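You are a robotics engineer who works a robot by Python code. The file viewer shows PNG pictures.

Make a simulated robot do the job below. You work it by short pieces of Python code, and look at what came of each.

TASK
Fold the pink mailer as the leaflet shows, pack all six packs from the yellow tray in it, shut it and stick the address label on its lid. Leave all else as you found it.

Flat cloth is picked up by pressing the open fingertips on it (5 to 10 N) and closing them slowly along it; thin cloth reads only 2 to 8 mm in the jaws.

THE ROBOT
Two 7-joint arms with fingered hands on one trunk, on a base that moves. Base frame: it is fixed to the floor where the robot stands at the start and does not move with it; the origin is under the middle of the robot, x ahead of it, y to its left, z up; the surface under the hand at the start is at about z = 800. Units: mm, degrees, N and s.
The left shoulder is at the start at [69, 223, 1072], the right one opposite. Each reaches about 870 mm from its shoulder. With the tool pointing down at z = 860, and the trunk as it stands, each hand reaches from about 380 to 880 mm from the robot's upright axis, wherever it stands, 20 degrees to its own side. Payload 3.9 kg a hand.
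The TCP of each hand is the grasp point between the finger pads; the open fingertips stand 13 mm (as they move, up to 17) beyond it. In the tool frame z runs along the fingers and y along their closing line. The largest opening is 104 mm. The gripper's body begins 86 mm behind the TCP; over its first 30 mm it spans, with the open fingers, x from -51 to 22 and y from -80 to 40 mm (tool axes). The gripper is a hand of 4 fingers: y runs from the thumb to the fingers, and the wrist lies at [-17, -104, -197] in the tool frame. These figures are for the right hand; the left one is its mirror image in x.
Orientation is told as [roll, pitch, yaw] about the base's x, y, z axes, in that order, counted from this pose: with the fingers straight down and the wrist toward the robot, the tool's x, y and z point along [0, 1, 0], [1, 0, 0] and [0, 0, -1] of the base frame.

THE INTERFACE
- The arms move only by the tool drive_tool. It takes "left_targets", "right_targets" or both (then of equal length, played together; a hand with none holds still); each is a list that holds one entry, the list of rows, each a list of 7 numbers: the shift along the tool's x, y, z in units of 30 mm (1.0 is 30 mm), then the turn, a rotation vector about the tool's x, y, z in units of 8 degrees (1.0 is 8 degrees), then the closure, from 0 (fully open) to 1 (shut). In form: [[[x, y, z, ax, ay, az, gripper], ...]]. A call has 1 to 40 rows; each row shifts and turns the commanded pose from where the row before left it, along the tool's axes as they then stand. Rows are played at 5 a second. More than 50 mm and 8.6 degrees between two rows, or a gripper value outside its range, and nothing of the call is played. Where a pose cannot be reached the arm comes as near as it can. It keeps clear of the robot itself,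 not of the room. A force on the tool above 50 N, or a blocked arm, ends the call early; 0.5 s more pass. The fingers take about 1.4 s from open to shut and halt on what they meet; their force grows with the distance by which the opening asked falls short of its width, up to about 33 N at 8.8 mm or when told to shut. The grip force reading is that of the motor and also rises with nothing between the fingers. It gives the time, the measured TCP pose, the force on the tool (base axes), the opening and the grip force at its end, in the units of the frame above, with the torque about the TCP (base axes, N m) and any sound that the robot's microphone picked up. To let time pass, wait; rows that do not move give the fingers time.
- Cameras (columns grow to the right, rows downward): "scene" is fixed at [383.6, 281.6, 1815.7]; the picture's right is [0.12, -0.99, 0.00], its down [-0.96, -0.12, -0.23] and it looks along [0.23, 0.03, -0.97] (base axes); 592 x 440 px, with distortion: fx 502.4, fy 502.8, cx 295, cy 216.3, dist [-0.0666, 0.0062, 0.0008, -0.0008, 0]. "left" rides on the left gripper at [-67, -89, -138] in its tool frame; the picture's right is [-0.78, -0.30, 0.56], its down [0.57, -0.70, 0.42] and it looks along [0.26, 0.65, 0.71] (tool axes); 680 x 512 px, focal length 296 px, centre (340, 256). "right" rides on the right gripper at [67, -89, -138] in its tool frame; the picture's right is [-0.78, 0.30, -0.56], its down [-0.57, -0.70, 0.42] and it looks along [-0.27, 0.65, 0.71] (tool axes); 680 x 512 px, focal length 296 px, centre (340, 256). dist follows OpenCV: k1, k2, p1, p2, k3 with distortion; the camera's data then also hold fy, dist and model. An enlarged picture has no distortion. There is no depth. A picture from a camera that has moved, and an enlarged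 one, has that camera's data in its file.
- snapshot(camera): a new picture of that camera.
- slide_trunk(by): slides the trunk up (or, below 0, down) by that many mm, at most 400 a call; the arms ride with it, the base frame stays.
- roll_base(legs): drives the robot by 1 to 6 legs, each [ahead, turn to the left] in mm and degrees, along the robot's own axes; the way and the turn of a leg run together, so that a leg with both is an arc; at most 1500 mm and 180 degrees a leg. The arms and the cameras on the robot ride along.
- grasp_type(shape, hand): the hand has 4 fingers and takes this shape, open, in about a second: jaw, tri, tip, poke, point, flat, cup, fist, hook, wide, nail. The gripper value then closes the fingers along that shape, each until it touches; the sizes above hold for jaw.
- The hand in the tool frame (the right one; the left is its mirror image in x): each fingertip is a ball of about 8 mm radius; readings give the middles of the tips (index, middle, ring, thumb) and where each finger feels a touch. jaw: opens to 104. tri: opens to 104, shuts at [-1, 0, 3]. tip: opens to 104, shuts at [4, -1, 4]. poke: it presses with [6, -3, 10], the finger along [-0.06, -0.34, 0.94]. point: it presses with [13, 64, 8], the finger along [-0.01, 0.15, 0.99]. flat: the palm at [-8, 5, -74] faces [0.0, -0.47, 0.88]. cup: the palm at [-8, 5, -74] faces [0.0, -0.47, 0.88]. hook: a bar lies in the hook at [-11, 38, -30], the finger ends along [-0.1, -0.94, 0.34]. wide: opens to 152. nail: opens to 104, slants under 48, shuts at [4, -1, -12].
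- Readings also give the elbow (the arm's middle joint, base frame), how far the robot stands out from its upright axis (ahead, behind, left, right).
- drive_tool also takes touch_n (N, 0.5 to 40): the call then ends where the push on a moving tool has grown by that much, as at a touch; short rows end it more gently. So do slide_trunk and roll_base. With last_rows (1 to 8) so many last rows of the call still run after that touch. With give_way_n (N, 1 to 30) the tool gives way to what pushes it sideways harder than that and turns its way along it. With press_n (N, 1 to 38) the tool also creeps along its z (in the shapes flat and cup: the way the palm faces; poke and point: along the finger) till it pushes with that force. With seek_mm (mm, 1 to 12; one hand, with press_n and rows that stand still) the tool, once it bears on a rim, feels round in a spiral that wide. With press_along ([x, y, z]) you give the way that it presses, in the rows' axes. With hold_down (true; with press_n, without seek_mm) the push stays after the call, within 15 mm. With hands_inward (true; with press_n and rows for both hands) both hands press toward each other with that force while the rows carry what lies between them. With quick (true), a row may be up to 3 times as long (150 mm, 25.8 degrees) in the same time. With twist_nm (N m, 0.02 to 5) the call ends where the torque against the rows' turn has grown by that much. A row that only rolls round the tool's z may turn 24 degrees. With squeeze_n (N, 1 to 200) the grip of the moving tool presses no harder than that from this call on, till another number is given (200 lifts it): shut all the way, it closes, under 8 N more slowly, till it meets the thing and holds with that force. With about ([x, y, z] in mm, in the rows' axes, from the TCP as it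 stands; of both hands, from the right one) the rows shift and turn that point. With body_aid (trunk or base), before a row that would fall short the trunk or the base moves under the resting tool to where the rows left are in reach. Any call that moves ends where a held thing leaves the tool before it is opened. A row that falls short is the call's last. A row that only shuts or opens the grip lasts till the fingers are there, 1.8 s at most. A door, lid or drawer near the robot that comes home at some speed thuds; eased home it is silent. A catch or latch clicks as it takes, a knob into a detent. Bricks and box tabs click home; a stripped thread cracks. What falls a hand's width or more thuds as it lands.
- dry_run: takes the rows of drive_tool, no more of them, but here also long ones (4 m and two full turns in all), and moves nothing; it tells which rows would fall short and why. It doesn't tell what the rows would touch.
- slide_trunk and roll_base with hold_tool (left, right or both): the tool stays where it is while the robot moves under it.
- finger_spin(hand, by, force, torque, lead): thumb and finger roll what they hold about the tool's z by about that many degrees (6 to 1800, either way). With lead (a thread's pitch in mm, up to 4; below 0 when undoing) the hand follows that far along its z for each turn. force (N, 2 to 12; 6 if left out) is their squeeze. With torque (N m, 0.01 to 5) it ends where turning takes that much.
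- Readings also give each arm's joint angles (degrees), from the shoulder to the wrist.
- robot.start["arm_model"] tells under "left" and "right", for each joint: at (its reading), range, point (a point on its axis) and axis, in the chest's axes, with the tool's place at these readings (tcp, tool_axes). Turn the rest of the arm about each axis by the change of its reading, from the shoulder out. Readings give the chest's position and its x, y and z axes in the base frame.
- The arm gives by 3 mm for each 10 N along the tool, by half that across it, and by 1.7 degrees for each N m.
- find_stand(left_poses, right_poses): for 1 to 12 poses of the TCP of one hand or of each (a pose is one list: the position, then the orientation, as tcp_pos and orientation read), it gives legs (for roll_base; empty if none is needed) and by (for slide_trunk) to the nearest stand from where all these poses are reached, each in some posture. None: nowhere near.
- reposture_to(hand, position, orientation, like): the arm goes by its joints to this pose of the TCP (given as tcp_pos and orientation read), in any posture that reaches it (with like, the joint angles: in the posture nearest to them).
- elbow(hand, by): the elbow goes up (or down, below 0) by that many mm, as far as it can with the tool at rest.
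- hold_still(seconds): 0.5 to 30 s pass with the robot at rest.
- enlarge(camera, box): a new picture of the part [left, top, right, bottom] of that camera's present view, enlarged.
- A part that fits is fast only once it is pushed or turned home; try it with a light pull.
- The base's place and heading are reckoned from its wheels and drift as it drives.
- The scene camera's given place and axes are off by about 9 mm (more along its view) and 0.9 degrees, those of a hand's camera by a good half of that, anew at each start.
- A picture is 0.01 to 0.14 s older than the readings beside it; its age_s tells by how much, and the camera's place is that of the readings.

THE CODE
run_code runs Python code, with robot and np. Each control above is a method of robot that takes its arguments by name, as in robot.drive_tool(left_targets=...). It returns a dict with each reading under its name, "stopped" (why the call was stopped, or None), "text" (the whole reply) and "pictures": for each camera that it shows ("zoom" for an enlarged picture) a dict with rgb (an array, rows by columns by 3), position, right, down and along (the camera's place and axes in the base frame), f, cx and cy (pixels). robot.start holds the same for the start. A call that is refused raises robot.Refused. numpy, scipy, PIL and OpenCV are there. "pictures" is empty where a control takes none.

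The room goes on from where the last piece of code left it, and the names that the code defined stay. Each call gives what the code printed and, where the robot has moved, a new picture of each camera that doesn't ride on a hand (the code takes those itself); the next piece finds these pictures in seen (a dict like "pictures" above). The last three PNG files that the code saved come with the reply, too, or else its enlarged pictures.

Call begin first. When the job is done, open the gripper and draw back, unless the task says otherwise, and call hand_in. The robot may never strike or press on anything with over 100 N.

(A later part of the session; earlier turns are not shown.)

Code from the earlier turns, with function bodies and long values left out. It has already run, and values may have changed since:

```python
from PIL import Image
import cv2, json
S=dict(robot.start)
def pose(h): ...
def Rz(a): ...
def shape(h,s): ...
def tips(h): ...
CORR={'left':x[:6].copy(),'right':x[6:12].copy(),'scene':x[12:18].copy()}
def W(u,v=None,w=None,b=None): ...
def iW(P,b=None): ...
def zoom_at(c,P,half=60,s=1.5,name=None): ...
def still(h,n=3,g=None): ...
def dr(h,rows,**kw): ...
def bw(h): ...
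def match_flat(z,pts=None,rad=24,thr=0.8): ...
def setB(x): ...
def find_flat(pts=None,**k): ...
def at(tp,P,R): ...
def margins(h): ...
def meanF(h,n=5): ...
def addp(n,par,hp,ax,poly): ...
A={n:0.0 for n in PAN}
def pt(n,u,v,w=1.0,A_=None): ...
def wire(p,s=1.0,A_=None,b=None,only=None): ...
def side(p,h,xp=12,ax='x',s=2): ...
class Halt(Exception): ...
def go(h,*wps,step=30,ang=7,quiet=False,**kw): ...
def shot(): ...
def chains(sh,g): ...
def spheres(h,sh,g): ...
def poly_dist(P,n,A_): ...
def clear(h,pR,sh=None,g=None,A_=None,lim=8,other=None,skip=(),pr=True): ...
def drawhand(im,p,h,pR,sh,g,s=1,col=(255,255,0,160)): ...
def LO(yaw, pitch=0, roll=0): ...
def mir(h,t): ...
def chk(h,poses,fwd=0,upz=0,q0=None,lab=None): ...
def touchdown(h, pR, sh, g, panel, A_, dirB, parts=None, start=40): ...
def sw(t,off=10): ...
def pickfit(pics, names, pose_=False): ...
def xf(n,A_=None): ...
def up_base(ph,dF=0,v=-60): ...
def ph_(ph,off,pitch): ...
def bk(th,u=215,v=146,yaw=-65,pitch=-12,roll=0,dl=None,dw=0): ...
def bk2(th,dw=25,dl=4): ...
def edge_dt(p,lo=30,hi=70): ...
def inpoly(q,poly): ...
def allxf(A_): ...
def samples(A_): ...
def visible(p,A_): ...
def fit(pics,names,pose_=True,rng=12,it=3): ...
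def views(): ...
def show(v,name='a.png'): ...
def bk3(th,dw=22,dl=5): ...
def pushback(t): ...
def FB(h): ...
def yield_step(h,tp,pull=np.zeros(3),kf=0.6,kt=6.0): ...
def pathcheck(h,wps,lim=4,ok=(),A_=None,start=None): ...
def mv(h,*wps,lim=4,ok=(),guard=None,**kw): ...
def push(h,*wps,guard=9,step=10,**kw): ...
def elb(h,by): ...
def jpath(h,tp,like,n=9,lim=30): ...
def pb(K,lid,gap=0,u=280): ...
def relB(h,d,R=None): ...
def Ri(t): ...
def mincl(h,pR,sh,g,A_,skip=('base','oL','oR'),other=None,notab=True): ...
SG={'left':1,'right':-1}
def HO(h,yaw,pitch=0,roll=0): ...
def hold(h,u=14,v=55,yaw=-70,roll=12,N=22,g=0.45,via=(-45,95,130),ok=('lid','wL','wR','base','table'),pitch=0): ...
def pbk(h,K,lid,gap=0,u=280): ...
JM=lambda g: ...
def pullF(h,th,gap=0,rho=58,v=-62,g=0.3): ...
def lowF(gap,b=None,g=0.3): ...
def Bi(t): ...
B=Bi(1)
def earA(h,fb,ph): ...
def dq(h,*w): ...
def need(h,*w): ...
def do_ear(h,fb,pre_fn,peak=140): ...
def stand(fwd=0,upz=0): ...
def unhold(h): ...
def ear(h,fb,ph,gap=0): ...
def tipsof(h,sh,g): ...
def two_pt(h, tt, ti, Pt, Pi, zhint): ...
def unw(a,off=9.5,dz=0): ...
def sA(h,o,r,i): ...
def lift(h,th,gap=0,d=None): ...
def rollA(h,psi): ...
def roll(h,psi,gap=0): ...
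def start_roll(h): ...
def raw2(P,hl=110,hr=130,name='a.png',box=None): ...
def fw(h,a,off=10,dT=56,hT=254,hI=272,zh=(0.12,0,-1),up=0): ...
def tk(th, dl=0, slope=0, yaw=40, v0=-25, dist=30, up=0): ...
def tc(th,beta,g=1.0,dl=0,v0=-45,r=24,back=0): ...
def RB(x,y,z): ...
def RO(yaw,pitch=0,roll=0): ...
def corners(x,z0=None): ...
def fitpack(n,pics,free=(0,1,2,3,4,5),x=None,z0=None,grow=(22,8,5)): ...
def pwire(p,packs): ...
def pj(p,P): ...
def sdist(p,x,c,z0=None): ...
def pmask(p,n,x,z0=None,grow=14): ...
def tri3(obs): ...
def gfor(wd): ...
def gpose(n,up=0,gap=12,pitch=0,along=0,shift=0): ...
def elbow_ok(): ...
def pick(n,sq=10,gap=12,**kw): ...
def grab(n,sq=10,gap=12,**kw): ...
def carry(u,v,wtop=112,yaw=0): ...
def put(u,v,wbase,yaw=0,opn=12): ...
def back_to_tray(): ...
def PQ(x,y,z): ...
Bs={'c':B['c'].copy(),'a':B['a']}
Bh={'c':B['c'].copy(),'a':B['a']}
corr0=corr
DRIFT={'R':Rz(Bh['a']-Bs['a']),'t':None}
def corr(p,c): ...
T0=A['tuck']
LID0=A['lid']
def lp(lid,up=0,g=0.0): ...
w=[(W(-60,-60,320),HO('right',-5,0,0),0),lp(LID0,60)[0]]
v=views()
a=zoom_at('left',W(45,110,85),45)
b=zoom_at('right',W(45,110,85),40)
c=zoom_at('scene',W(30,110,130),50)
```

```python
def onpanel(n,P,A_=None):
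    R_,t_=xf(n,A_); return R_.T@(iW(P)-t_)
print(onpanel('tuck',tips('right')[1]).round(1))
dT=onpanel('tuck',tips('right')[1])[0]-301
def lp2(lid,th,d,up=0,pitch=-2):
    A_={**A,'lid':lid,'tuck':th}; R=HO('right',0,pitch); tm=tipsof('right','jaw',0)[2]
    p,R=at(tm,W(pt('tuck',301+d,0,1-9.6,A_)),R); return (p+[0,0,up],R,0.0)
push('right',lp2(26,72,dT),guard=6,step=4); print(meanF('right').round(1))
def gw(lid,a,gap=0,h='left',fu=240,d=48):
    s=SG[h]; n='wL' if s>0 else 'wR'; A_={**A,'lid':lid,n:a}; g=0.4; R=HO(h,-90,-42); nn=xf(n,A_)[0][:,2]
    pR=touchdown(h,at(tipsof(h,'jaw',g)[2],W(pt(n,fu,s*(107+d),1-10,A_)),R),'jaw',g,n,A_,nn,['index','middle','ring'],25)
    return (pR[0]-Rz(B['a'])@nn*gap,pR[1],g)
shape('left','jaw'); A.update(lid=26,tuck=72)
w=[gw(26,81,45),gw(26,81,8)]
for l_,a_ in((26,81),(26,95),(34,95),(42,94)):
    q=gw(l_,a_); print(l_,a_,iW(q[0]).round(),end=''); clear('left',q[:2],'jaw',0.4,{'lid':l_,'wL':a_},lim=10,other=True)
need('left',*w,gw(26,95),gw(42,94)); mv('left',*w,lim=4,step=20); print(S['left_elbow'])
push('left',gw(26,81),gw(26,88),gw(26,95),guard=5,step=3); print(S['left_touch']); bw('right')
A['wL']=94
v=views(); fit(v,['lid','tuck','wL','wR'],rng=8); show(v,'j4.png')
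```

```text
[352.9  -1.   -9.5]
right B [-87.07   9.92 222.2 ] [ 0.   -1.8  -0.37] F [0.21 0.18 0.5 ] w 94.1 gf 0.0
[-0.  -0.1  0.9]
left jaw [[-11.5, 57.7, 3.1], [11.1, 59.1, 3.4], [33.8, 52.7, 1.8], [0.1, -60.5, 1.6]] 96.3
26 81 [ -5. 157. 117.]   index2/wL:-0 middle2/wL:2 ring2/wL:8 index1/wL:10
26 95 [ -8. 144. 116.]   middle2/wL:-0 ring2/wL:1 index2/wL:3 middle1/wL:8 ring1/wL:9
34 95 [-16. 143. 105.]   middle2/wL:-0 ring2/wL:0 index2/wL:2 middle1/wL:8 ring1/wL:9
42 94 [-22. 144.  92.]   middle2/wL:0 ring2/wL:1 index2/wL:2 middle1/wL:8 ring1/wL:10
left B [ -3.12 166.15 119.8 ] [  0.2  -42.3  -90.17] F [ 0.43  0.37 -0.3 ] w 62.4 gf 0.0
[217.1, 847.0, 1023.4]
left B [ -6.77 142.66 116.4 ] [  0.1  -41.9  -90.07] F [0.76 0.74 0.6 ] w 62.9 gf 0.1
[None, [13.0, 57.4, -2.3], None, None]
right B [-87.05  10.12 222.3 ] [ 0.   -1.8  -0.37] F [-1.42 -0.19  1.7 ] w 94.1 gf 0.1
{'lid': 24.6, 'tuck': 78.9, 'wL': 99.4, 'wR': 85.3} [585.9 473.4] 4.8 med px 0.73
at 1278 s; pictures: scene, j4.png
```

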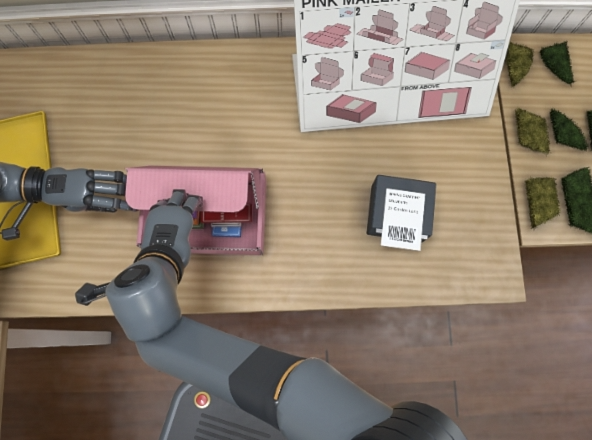

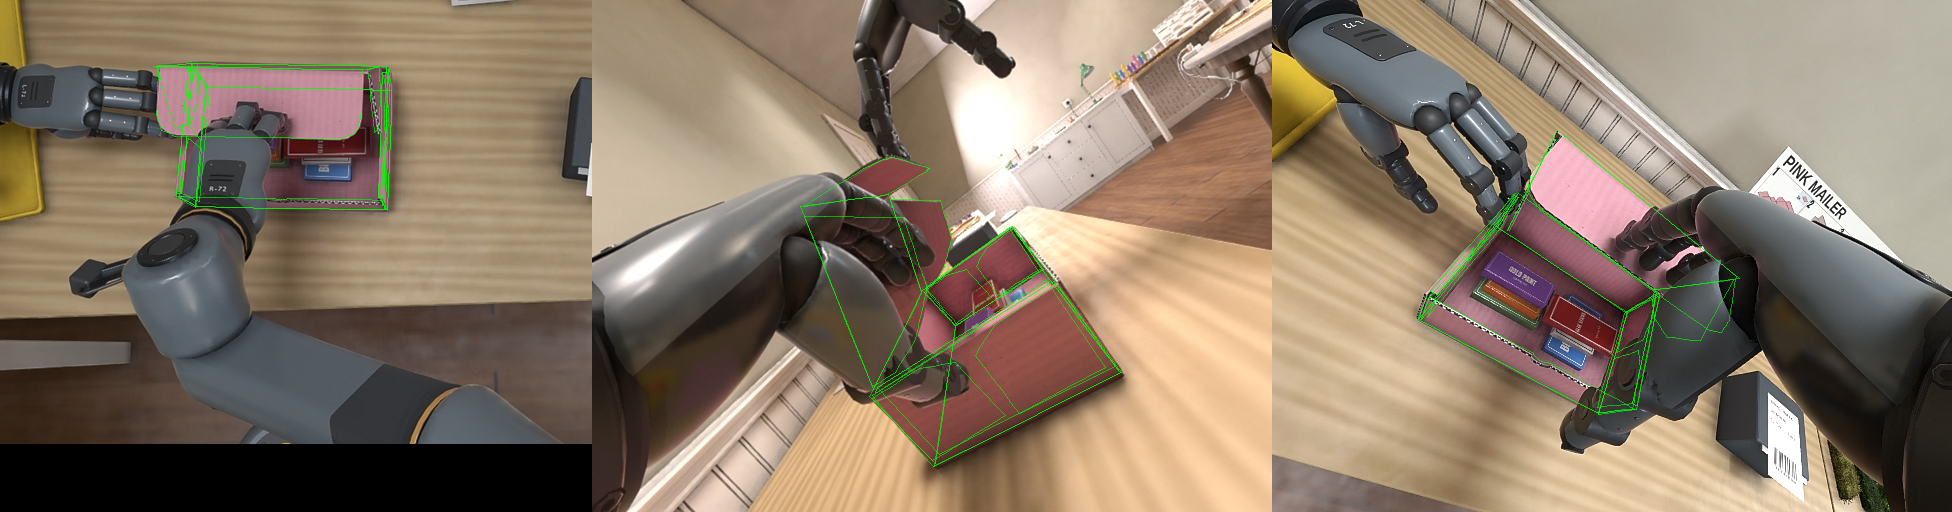

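```python
dT=onpanel('tuck',tips('right')[1])[0]-301; print(dT)
for l_ in(29,34,39):
    push('right',lp2(l_,77,dT),guard=5,step=4,quiet=True); push('left',gw(l_,92),guard=5,step=5,quiet=True); print(l_,FB('right').round(1),FB('left').round(1))
A.update(lid=38,tuck=78,wL=95)
v=views(); fit(v,['lid','tuck','wL','wR'],rng=10); show(v,'j5.png')
```

```text
54.205141367650924
29 [-0.6  0.1  1.2] [-0.1  0.3  0.7]
34 [ 0.2 -0.8 -0.2] [ 0.1 -0.1  0.2]
39 [0.7 0.7 0.1] [0.  0.4 0.4]
{'lid': 30.8, 'tuck': 79.4, 'wL': 82.4, 'wR': 71.9} [585.7 472.4] 4.76 med px 1.00
at 1289 s; pictures: scene, j5.png
```

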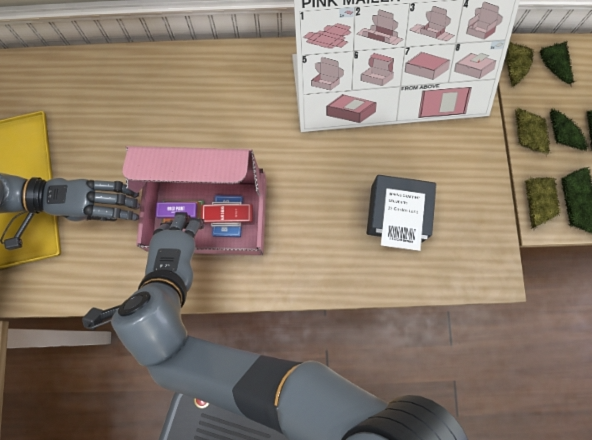

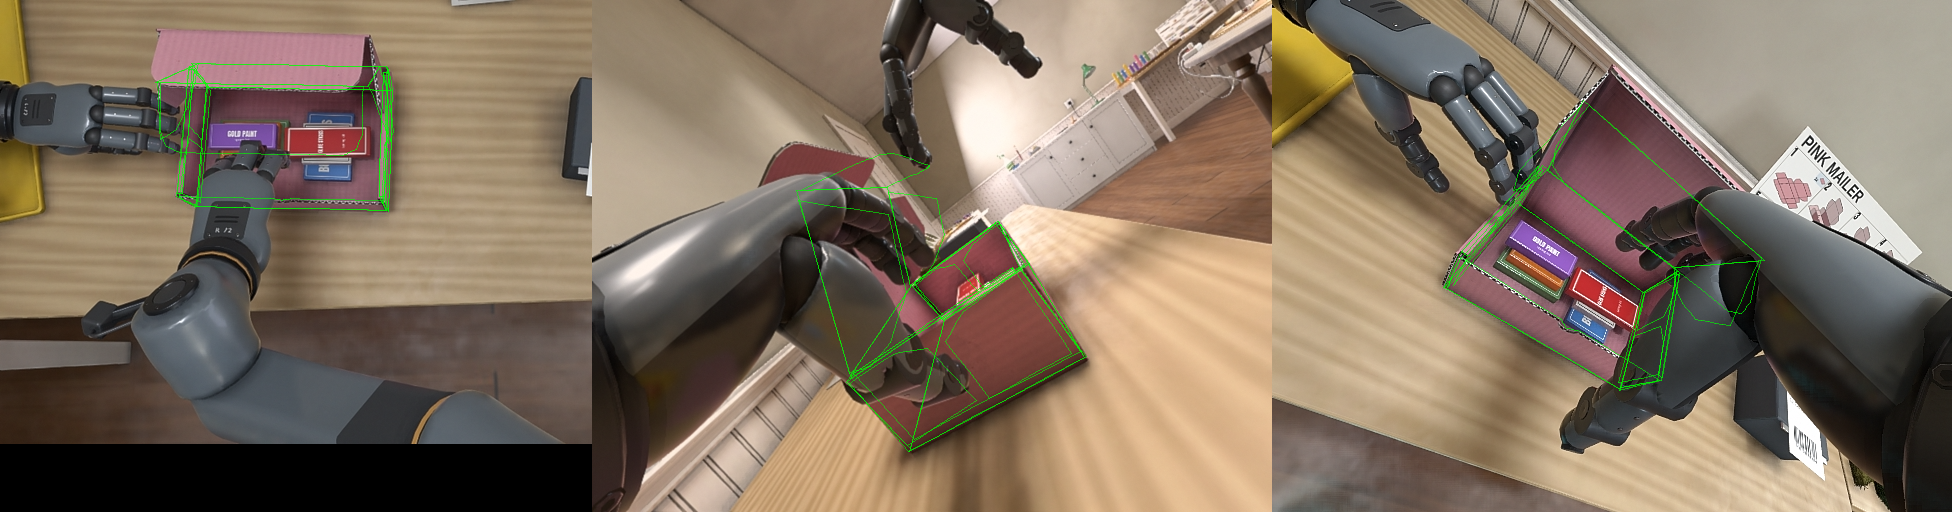

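```python
p,R=pose('left'); go('left',(p+Rz(B['a'])@[0,30,10],R),step=10)
p,R=pose('right'); go('right',(p+Rz(B['a'])@[-30,0,110],R),step=25)
A.update(lid=12,tuck=56,wL=80,wR=84)
v=views(); fit(v,['lid','tuck','wL','wR','K'],rng=8); show(v,'j6.png')
def lq(lid,gap=0,dist=24,pitch=None,g=0.0):
    A_={**A,'lid':lid}; pitch=np.interp(lid,[10,40,80],[-8,-12,-15]) if pitch is None else pitch
    R=HO('right',0,pitch); nn=xf('lid',A_)[0][:,2]; tm=tipsof('right','jaw',g)[2]
    pR=touchdown('right',at(tm,W(pt('lid',301-dist,0,1-10,A_)),R),'jaw',g,'lid',A_,nn,['index','middle','ring'],25)
    return (pR[0]-Rz(B['a'])@nn*gap,pR[1],g)
for l_ in(A['lid'],20,30,45,60,77):
    q=lq(l_); print(round(l_),iW(q[0]).round(),end=''); clear('right',q[:2],'jaw',0,{'lid':l_},lim=8,other=True)
```

```text
left B [-19.17 177.09 106.6 ] [  0.2  -42.4  -90.16] F [-0.13  0.81  0.7 ] w 63.4 gf 0.0
right B [-147.05   11.74  300.3 ] [ 0.1  -1.7  -0.16] F [0.06 0.7  0.2 ] w 93.9 gf 0.0
{'lid': 14.5, 'tuck': 67.6, 'wL': 82.1, 'wR': 84.8, 'K': 82.7} [585.6 472.7] 4.59 med px 0.84
15 [ 21.  11. 196.]   index1/tuck:-0 index1/lid:-0 ring1/tuck:-0 ring1/lid:-0 middle1/lid:1 middle1/tuck:1 index2/lid:1 ring2/lid:1 middle2/lid:2 ring2/tuck:3 index2/tuck:4 middle2/tuck:5
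20 [  8.  11. 194.]   index2/lid:-0 index1/lid:0 ring1/lid:0 ring1/tuck:0 index1/tuck:0 middle2/lid:0 ring2/lid:1 middle1/lid:1 middle1/tuck:1 ring2/tuck:3 index2/tuck:4 middle2/tuck:5
30 [-13.  11. 188.]   index2/lid:-0 middle2/lid:1 ring2/lid:1 index1/lid:4 index1/tuck:4 ring1/lid:4 ring1/tuck:4 middle1/lid:5 middle1/tuck:5 ring2/tuck:5 index2/tuck:6 middle2/tuck:7
45 [-43.  11. 171.]   index2/lid:-0 middle2/lid:-0 ring2/lid:2 index1/lid:8
60 [-67.  11. 149.]   index2/lid:-0 middle2/lid:0 ring2/lid:3
77 [-87.  11. 116.]   middle2/lid:-0 index2/lid:0 ring2/lid:3
at 1296 s; pictures: scene, j6.png
```

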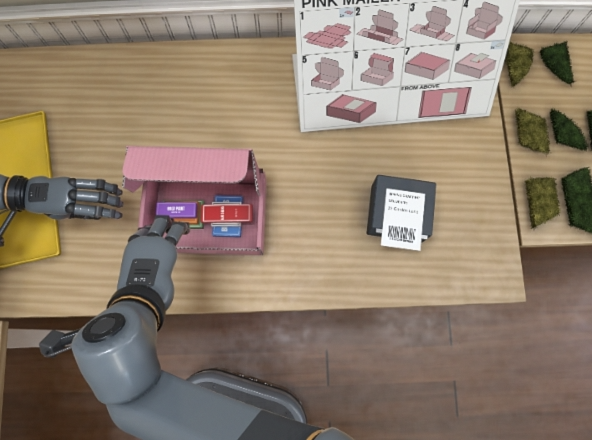

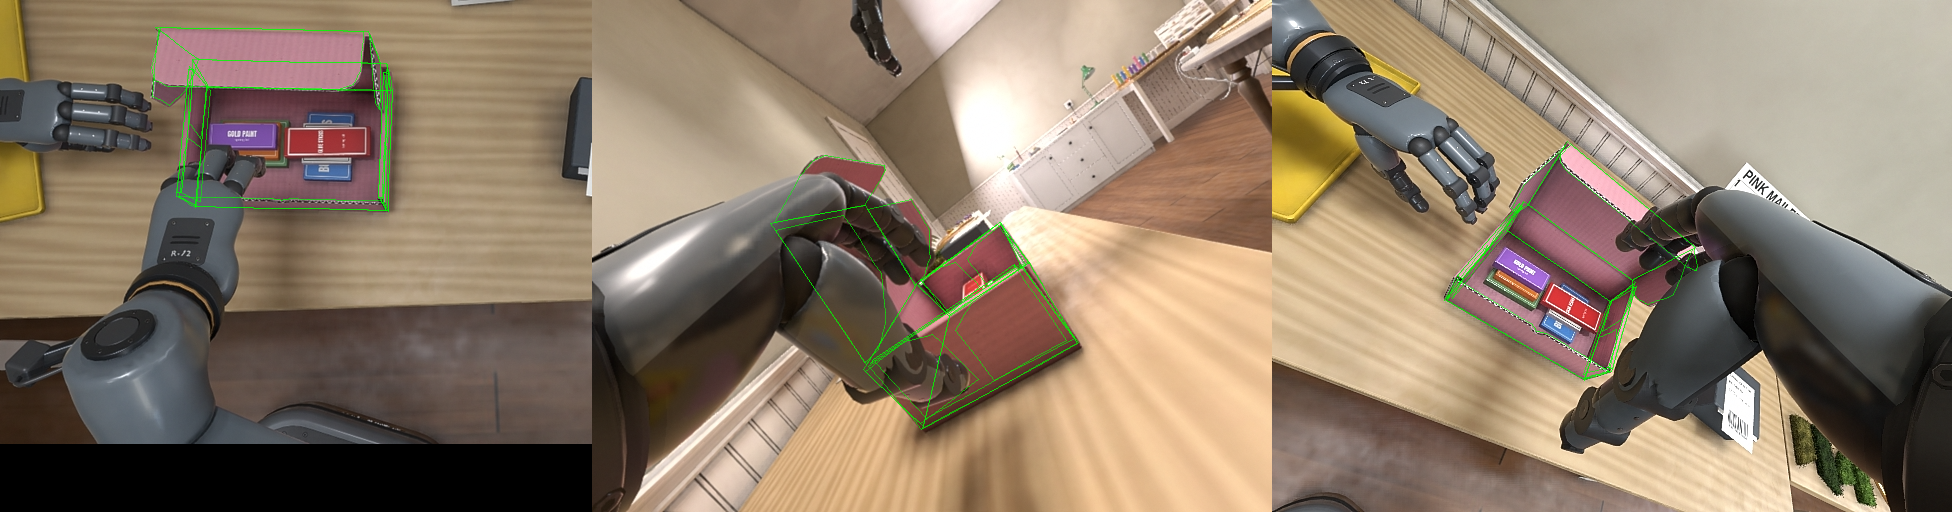

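```python
q=lq(A['lid'],10)
w=[(q[0]+[0,0,95],q[1],0.0),q]
need('right',*w,*[lq(l_) for l_ in(20,30,45,60,77)]); mv('right',*w,lim=4,step=20,quiet=True)
push('right',lq(A['lid']),lq(19),lq(23),guard=6,step=4); print(meanF('right').round(1),S['right_touch'])
A['lid']=21
v=views(); fit(v,['lid','K','tuck','wL','wR'],rng=5); show(v,'j7.png')
```

```text
right B [  0.12  11.91 192.4 ] [ -0.4  -10.1    0.21] F [0.71 0.14 0.9 ] w 93.9 gf 0.1
[0.7 0.1 0.2] [[11.1, 41.8, 6.2], None, None, None]
{'lid': 26.9, 'K': 83.7, 'tuck': 62.3, 'wL': 81.0, 'wR': 83.2} [585.4 473.8] 4.4 med px 0.96
at 1307 s; pictures: scene, j7.png
```

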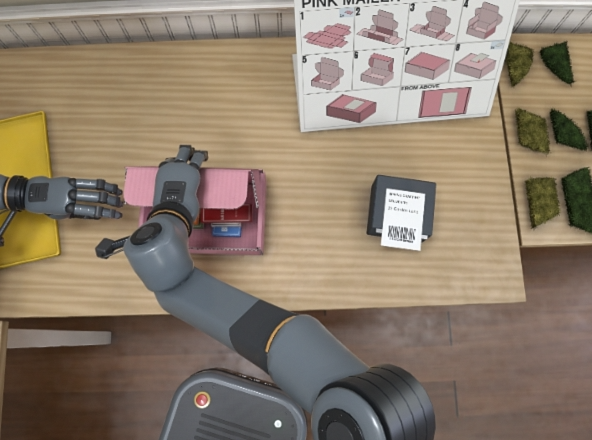

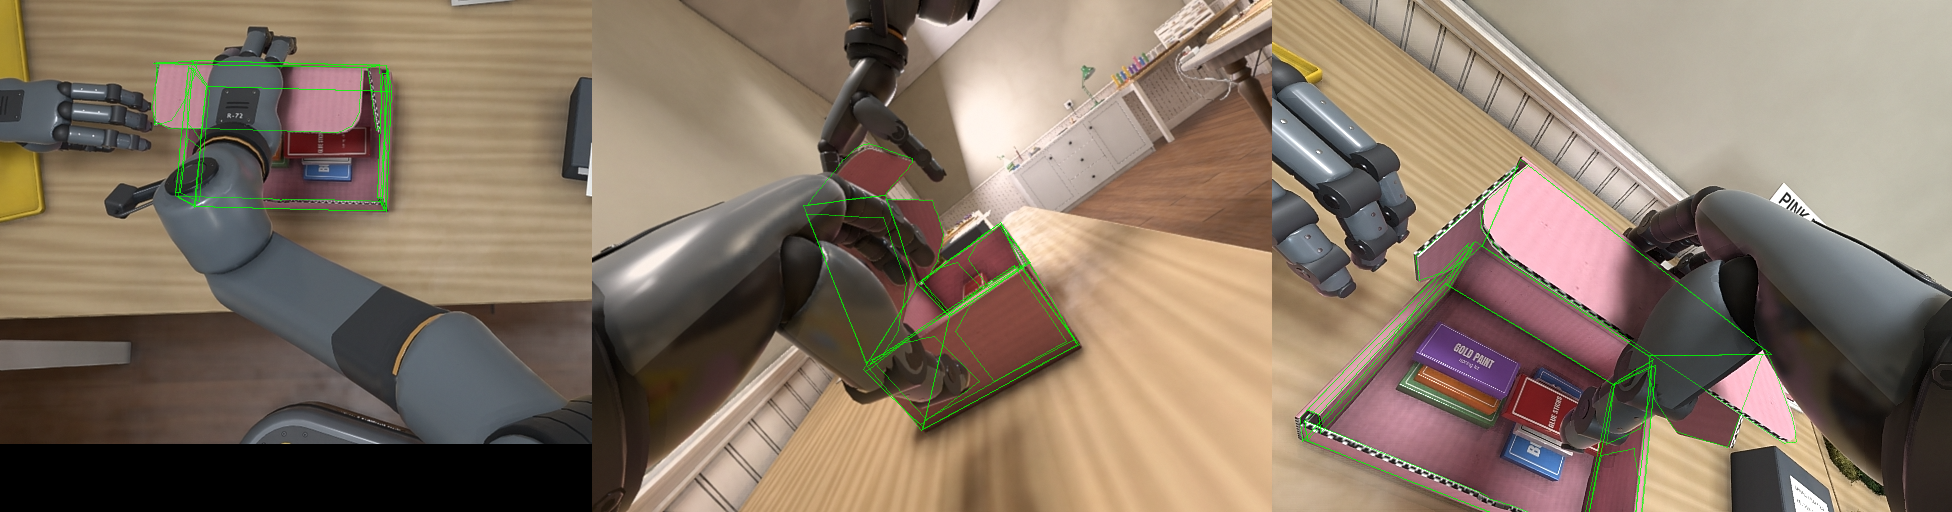

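```python
print(S['right_fingertips'])
L_=A['lid']; OFF=L_-23+(A['K']-82.7); Kc=A['K']
def lqq(l_):   # l_: true lid angle wanted
    k=A['K']; A['K']=82.7; q=lq(l_-OFF+(Kc-82.7)); A['K']=k; return q
print(np.linalg.norm(lqq(L_)[0]-pose('right')[0]))
mv('left',gw(L_,81,10),lim=4,step=10,quiet=True)
push('left',gw(L_,81),gw(L_,92),guard=5,step=3); print(S['left_touch'])
push('right',lqq(L_+3),lqq(L_+6),guard=4,step=3); print(meanF('right').round(1))
A.update(lid=L_+6,wL=94)
v=views(); fit(v,['lid','K','tuck','wL','wR'],rng=5); show(v,'j8.png')
a=zoom_at('left',W(45,110,85),60); b=zoom_at('right',W(45,110,85),60); c=zoom_at('left',W(45,-110,85),35)
Image.fromarray(np.hstack([a['rgb'],b['rgb'],c['rgb']])).save('j9.png')
```

```text
[[10.4, 49.4, 5.0], [-11.1, 59.6, 3.7], [-34.8, 59.6, -0.3], [0.1, -59.7, 0.7]]
0.9903978365987252
left B [ -2.93 147.69 117.7 ] [ -0.4 -42.1 -89.8] F [0.43 1.67 0.3 ] w 63.1 gf 0.0
[None, [12.6, 56.7, -2.3], None, None]
right B [-10.44  10.86 189.1 ] [  0.2 -10.3  -0.5] F [ 0.65 -0.65  0.3 ] w 92.9 gf 0.0
[1.  0.1 0.5]
{'lid': 28.8, 'K': 84.5, 'tuck': 65.6, 'wL': 98.4, 'wR': 84.8} [582.9 471.4] 3.93 med px 1.00
at 1321 s; pictures: scene, j8.png
```

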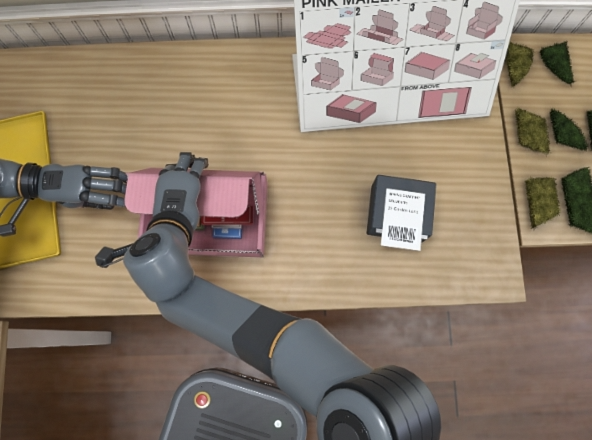

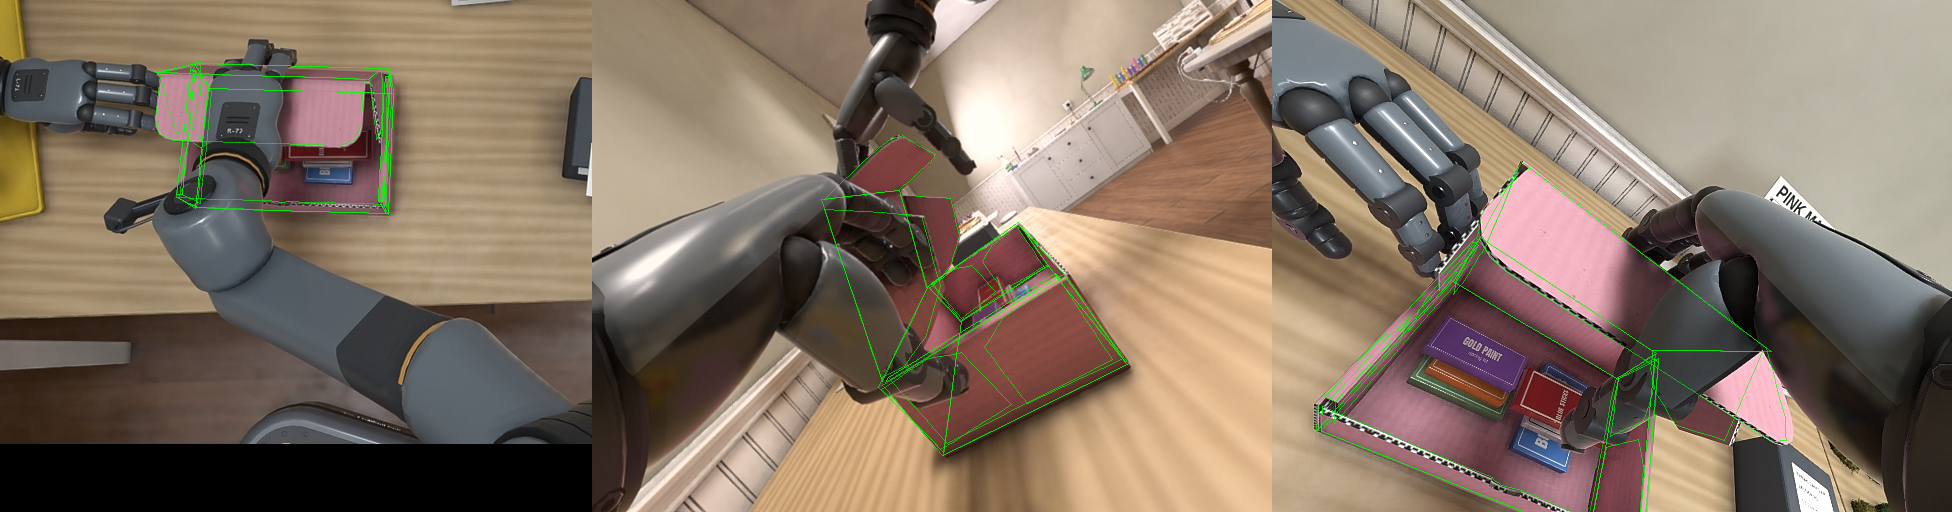

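View /workdir/runs/start0/j9.png

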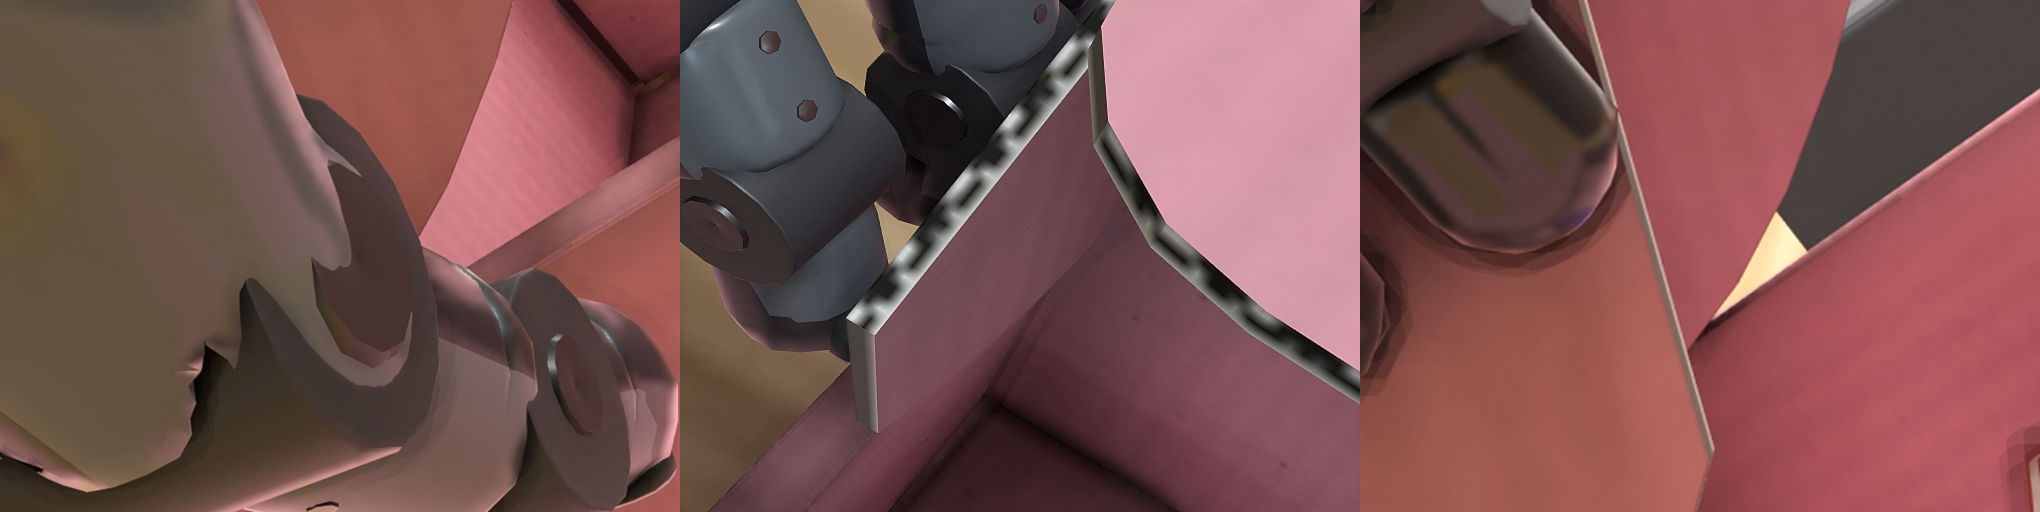

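```python
a=zoom_at('scene',W(55,-110,90),22); b=zoom_at('right',W(55,-110,85),45); c=zoom_at('left',W(60,-110,80),25)
Image.fromarray(np.hstack([cv2.resize(a['rgb'],(680,512)),b['rgb'],c['rgb']])).save('k1.png')
```

```text
at 1325 s; pictures: none, as the robot has not moved
```

View /workdir/runs/start0/k1.png

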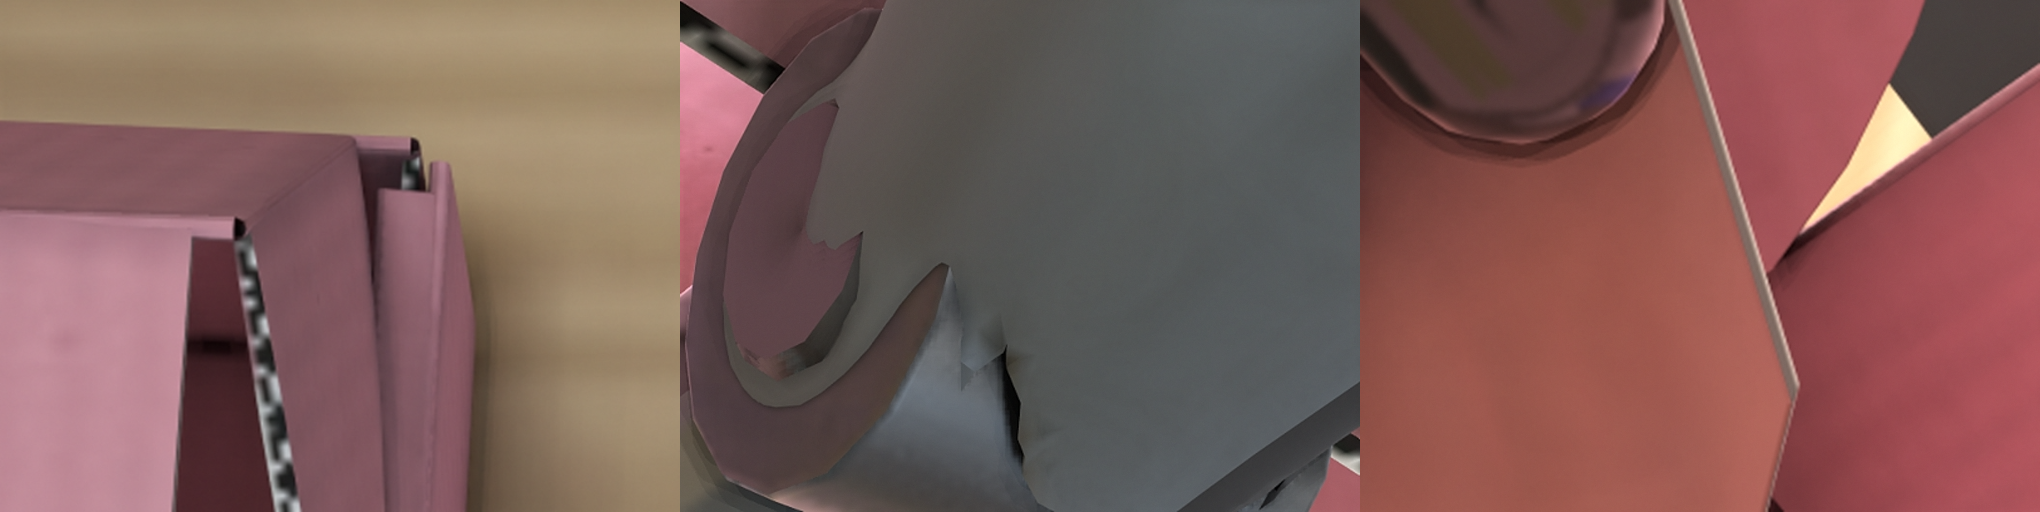

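```python
p,R=pose('right')
go('right',(p+Rz(B['a'])@[18,0,8],R),(p+Rz(B['a'])@[40,0,20],R),(p+Rz(B['a'])@[30,0,75],R),step=8)
shape('right','jaw'); dr('right',still('right',4,0.0)); print(S['right_fingertips'])
A.update(lid=20)
v=views(); fit(v,['lid','K','tuck','wL','wR'],rng=8); show(v,'k2.png'); print(S['left_touch'],FB('left'))
```

```text
right B [ 20.68  13.9  264.9 ] [  0.2  -10.2    0.07] F [ 0.92 -1.27 -0.4 ] w 96.1 gf 0.2
right jaw [[11.9, 59.0, 2.9], [-11.1, 59.6, 3.7], [-34.8, 59.6, -0.3], [0.1, -59.7, 0.7]] 96.1
[[11.9, 59.0, 2.9], [-11.1, 59.6, 3.7], [-34.8, 59.6, -0.3], [0.1, -59.7, 0.7]]
{'lid': 14.8, 'K': 85.9, 'tuck': 65.5, 'wL': 95.9, 'wR': 84.6} [580.5 470.1] 3.73 med px 1.02
[None, [11.2, 56.9, -1.3], None, None] [-0.92 -0.24  0.5 ]
at 1334 s; pictures: scene, k2.png
```

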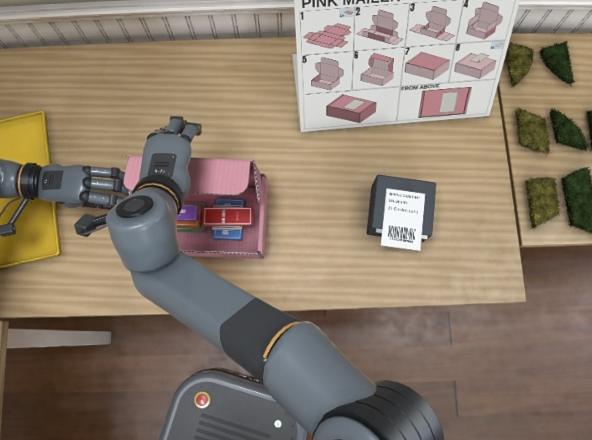

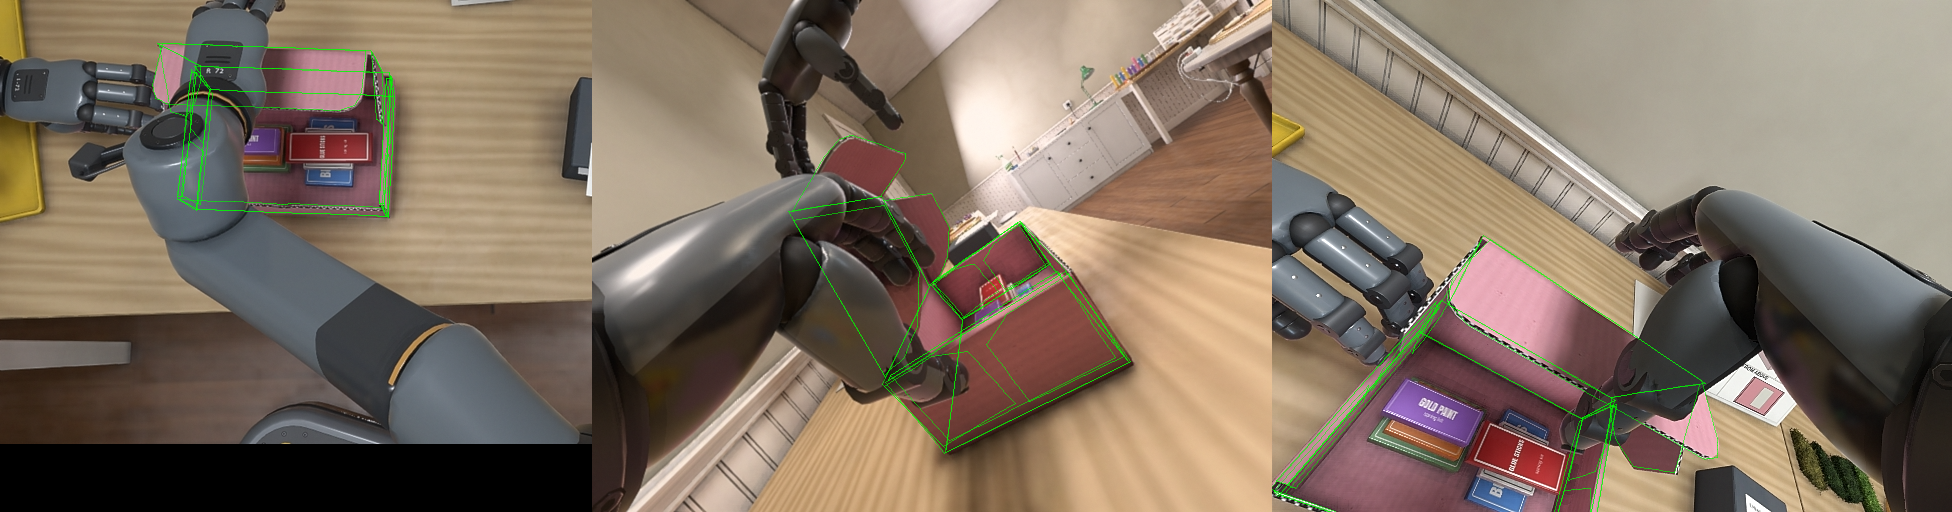

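```python
T1=A['tuck']; L1=A['lid']
w=[lp2(L1,T1,14,up=30),lp2(L1,T1,14,up=8)]
mv('right',*w,lim=3,step=15,quiet=True)
push('right',lp2(L1,T1,14),lp2(19,T1+4,14),lp2(24,T1+6,14),lp2(29,T1+7,13),guard=7,step=4); print(meanF('right').round(1))
push('right',lp2(33,T1+7,13),lp2(38,T1+7,12),guard=5,step=4); print(meanF('right').round(1),FB('left'))
A.update(lid=37,tuck=T1+7)
v=views(); fit(v,['lid','K','tuck','wL','wR'],rng=10); show(v,'k3.png')
```

```text
right B [-53.72  12.28 223.6 ] [-0.1  -2.9  -0.33] F [-0.42 -0.27  4.6 ] w 96.6 gf 0.2
[ 1.  -0.5  4.2]
right B [-78.93  11.41 206.5 ] [ 0.2  -1.8   0.27] F [-2.76 -0.82  3.7 ] w 95.3 gf 0.2
[-1.6 -0.4  3.6] [0.52 0.27 0.5 ]
{'lid': 40.0, 'K': 85.4, 'tuck': 75.3, 'wL': 89.2, 'wR': 84.9} [583.6 471.5] 5.01 med px 0.83
at 1347 s; pictures: scene, k3.png
```

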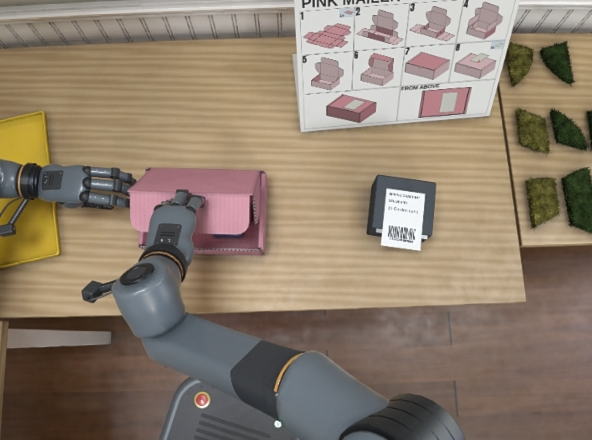

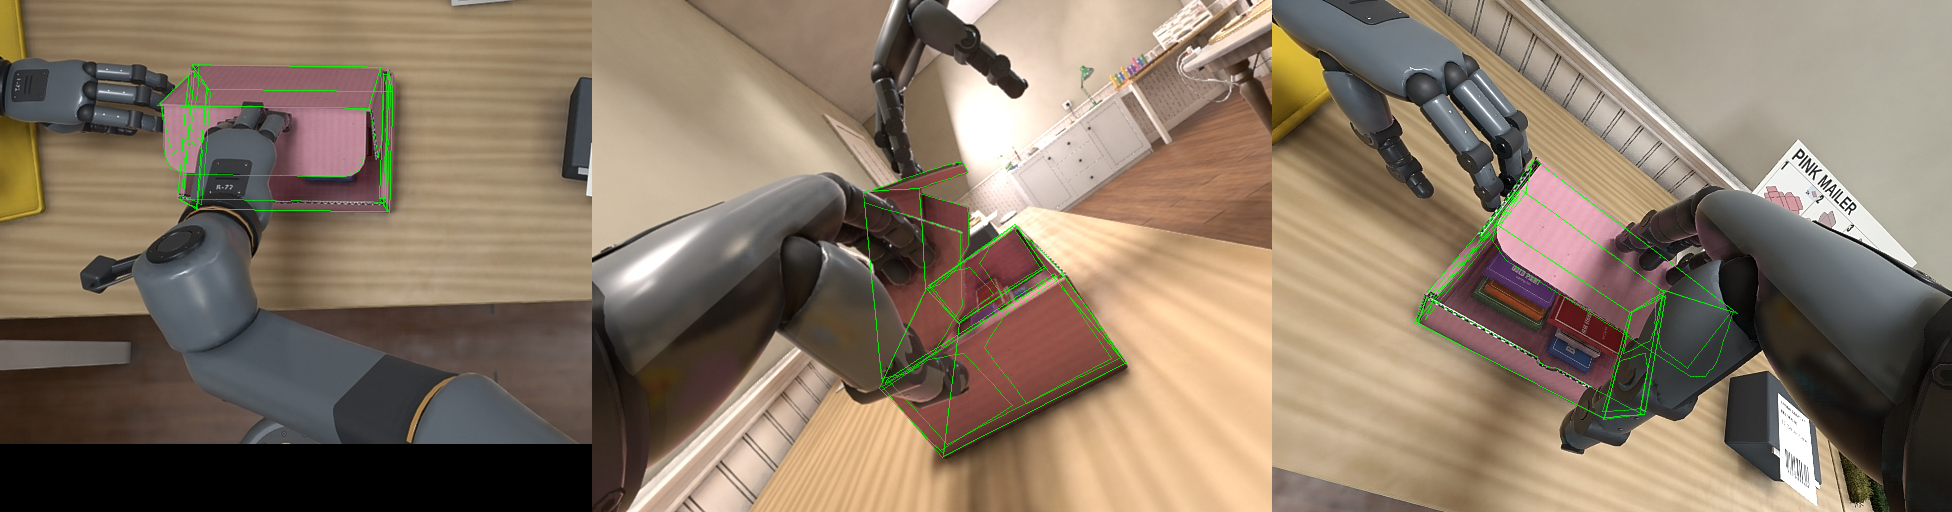

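```python
def bstop(gap=0,yaw=-84,roll=-12,g=0.15,v0=8,wh=52,pitch=0):
    R=LO(yaw,pitch,roll); tt_,ti_,_=tipsof('left','jaw',g); nn=xf('K')[0][:,2]
    pR=touchdown('left',at((tt_+ti_)/2,W(pt('K',76.5+wh,v0,1-10)),R),'jaw',g,'K',{},nn,None,25)
    return (pR[0]+Rz(B['a'])@[gap,0,0],pR[1],g)
for yaw,roll in((-84,-12),(-84,12),(-96,12),(-96,-12)):
    q=bstop(0,yaw,roll); print(yaw,roll,iW(q[0]).round(),'wr',iW(q[0]+q[1]@[17,-104,-197]).round(),end=''); clear('left',q[:2],'jaw',0.15,lim=14,other=True)
```

```text
-84 -12 [96.  8. 53.] wr [143. 118. 243.]   thumb2/K:-0 index2/K:0 thumb1/lid:0 thumb1/K:0 thumb2/lid:1 index1/K:2 index1/lid:2 index2/lid:4
-84 12 [106.   8.  55.] wr [ 71. 109. 251.]   cam/lid:-16 cam/wL:-3 cam/tuck:-3 thumb1/lid:-0 thumb1/K:-0 thumb2/K:3 thumb2/lid:3 index1/lid:3 index1/K:3 index2/K:7 thumb0/lid:7 index0/lid:8 index2/lid:10 index0/K:11
-96 12 [113.   7.  54.] wr [100. 113. 251.]   cam/wL:-5 cam/lid:-5 index1/lid:-0 index1/K:-0 index2/K:3 index0/lid:5 index2/lid:8 index0/K:10
-96 -12 [107.   7.  53.] wr [175. 104. 242.]   index2/K:-0 index1/K:2 index1/lid:2 index2/lid:4
at 1347 s; pictures: none, as the robot has not moved
```

```python
bstop.__defaults__=(0,-84,-15,0.15,12,50,0)
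q=bstop(); clear('left',q[:2],'jaw',0.15,lim=8,other=True)
p,R=pose('left')
wl=[(p+Rz(B['a'])@[0,35,10],R),(W(70,200,130),LO(-84,-20,-8),0.15),(W(135,130,120),q[1]),(W(125,20,95),q[1]),bstop(14)]
print(pathcheck('left',wl,10)); print(dq('left',*wl,q))
for f_,u_ in((0,0),(50,0),(50,-60),(80,-40)):
    print(f_,u_); chk('left',[wl[2][:2],q[:2]],f_,u_); chk('right',[lp2(40,75,12)[:2],(W(-70,5,140),HO('right',0,-25)),(W(-60,5,85),HO('right',0,-5))],f_,u_)
```

```text
thumb2/K:-0 index2/K:-0 thumb1/lid:1 thumb1/K:1 thumb2/lid:2 index1/K:3 index1/lid:3 index2/lid:6
{('index2', 'wL'): np.float64(9.404473674427702), ('middle2', 'wL'): np.float64(8.571399547632968)}
left hand would fall short: row 10 (row 10: the arm is stretched; short by 14.0 mm and 3.0 degrees; another posture of the arm reaches the last pose; with body_aid the robot looks for a place from whi
0 0
   0 [ 72  36 -31  21  91 -93 -69] err 8.1 margin 19 elbow [ 395  673 1155]
   1 [ 62  33 -41  41  98 -80 -55] err 0.0 margin 35 elbow [ 382  671 1098]
   0 [ 97  33 -88 114  55 -73  95] err 0.0 margin 30 elbow [ 305  113 1249]
   1 [ 55  24 -79 111  -4 -82  85] err 0.0 margin 33 elbow [ 257  103 1035]
   2 [ 68  24 -83 103  26 -76  87] err 0.0 margin 39 elbow [ 290  114 1090]
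50 0
   0 [ 58  55 -43  57 111 -86 -55] err 0.0 margin 29 elbow [ 403  767 1132]
   1 [ 51  46 -43  69 101 -74 -44] err 0.0 margin 41 elbow [ 400  741 1079]
   0 [100  34 -89 122  55 -76 102] err 0.0 margin 22 elbow [ 352  106 1265]
   1 [ 63  26 -88 119  -2 -89  96] err 0.0 margin 25 elbow [ 324   91 1068]
   2 [ 70  25 -87 112  25 -80  94] err 0.0 margin 32 elbow [ 341  101 1100]
50 -60
   0 [ 63  59 -46  60 116 -88 -51] err 0.0 margin 27 elbow [ 404  776 1102]
   1 [ 55  51 -44  75 105 -76 -39] err 0.0 margin 39 elbow [ 404  755 1049]
   0 [109  37 -86 122  66 -75 100] err 0.0 margin 22 elbow [ 336  106 1254]
   1 [ 68  27 -82 124   6 -93  93] err 0.0 margin 20 elbow [ 337   92 1038]
   2 [ 85  30 -89 117  38 -79 100] err 0.0 margin 27 elbow [ 357  100 1122]
80 -40
   0 [ 54  64 -41  72 116 -85 -48] err 0.0 margin 30 elbow [ 408  801 1106]
   1 [ 49  55 -43  84 104 -73 -37] err 0.0 margin 42 elbow [ 414  774 1056]
   0 [108  36 -88 127  63 -77 105] err 0.0 margin 17 elbow [ 368  105 1270]
   1 [ 77  28 -92 127   9 -95 105] err 0.0 margin 17 elbow [ 380   93 1098]
   2 [ 82  28 -91 120  34 -82 103] err 0.0 margin 24 elbow [ 386   98 1126]
at 1350 s; pictures: scene
```

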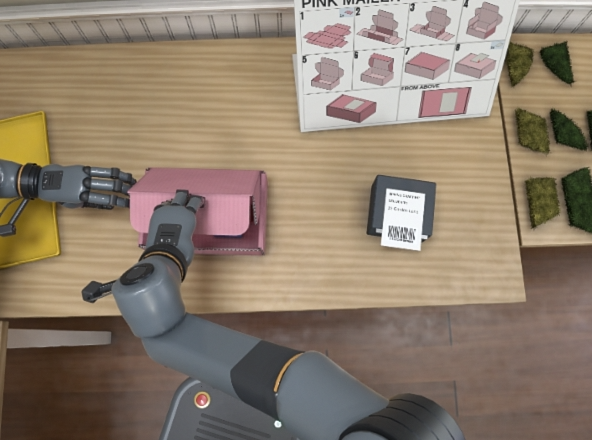

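```python
go('left',wl[0],step=10)
stand(38,0)
need('left',*wl[1:],bstop()); mv('left',*wl[1:],lim=6,step=25)
v=views(); fit(v,['lid','K','tuck','wL','wR'],rng=6); show(v,'k4.png'); bw('right')
```

```text
left B [  0.25 183.48 129.7 ] [ -0.3  -42.   -90.51] F [-0.08  0.21 -0.4 ] w 63.3 gf 0.1
[23.2, 421.2, -10.4] 1181.4
left [  3.9  57.3   7.1  88.1 134.  -81.6 -79.2] margin 30.0
right [ 125.7   31.4 -109.1  120.9   65.9  -54.5  113.4] margin 23.099999999999994
left B [109.67   9.56  52.  ] [-15.    -0.1  -83.81] F [ 0.44 -0.74  0.1 ] w 86.5 gf 0.2
{'lid': 38.5, 'K': 86.3, 'tuck': 70.0, 'wL': 89.0, 'wR': 84.7} [583.4 471.4] 4.25 med px 0.64
right B [-82.05  11.61 205.7 ] [ 0.1  -1.8  -0.35] F [-0.37  0.43  1.7 ] w 95.8 gf 0.1
at 1361 s; pictures: scene, k4.png
```

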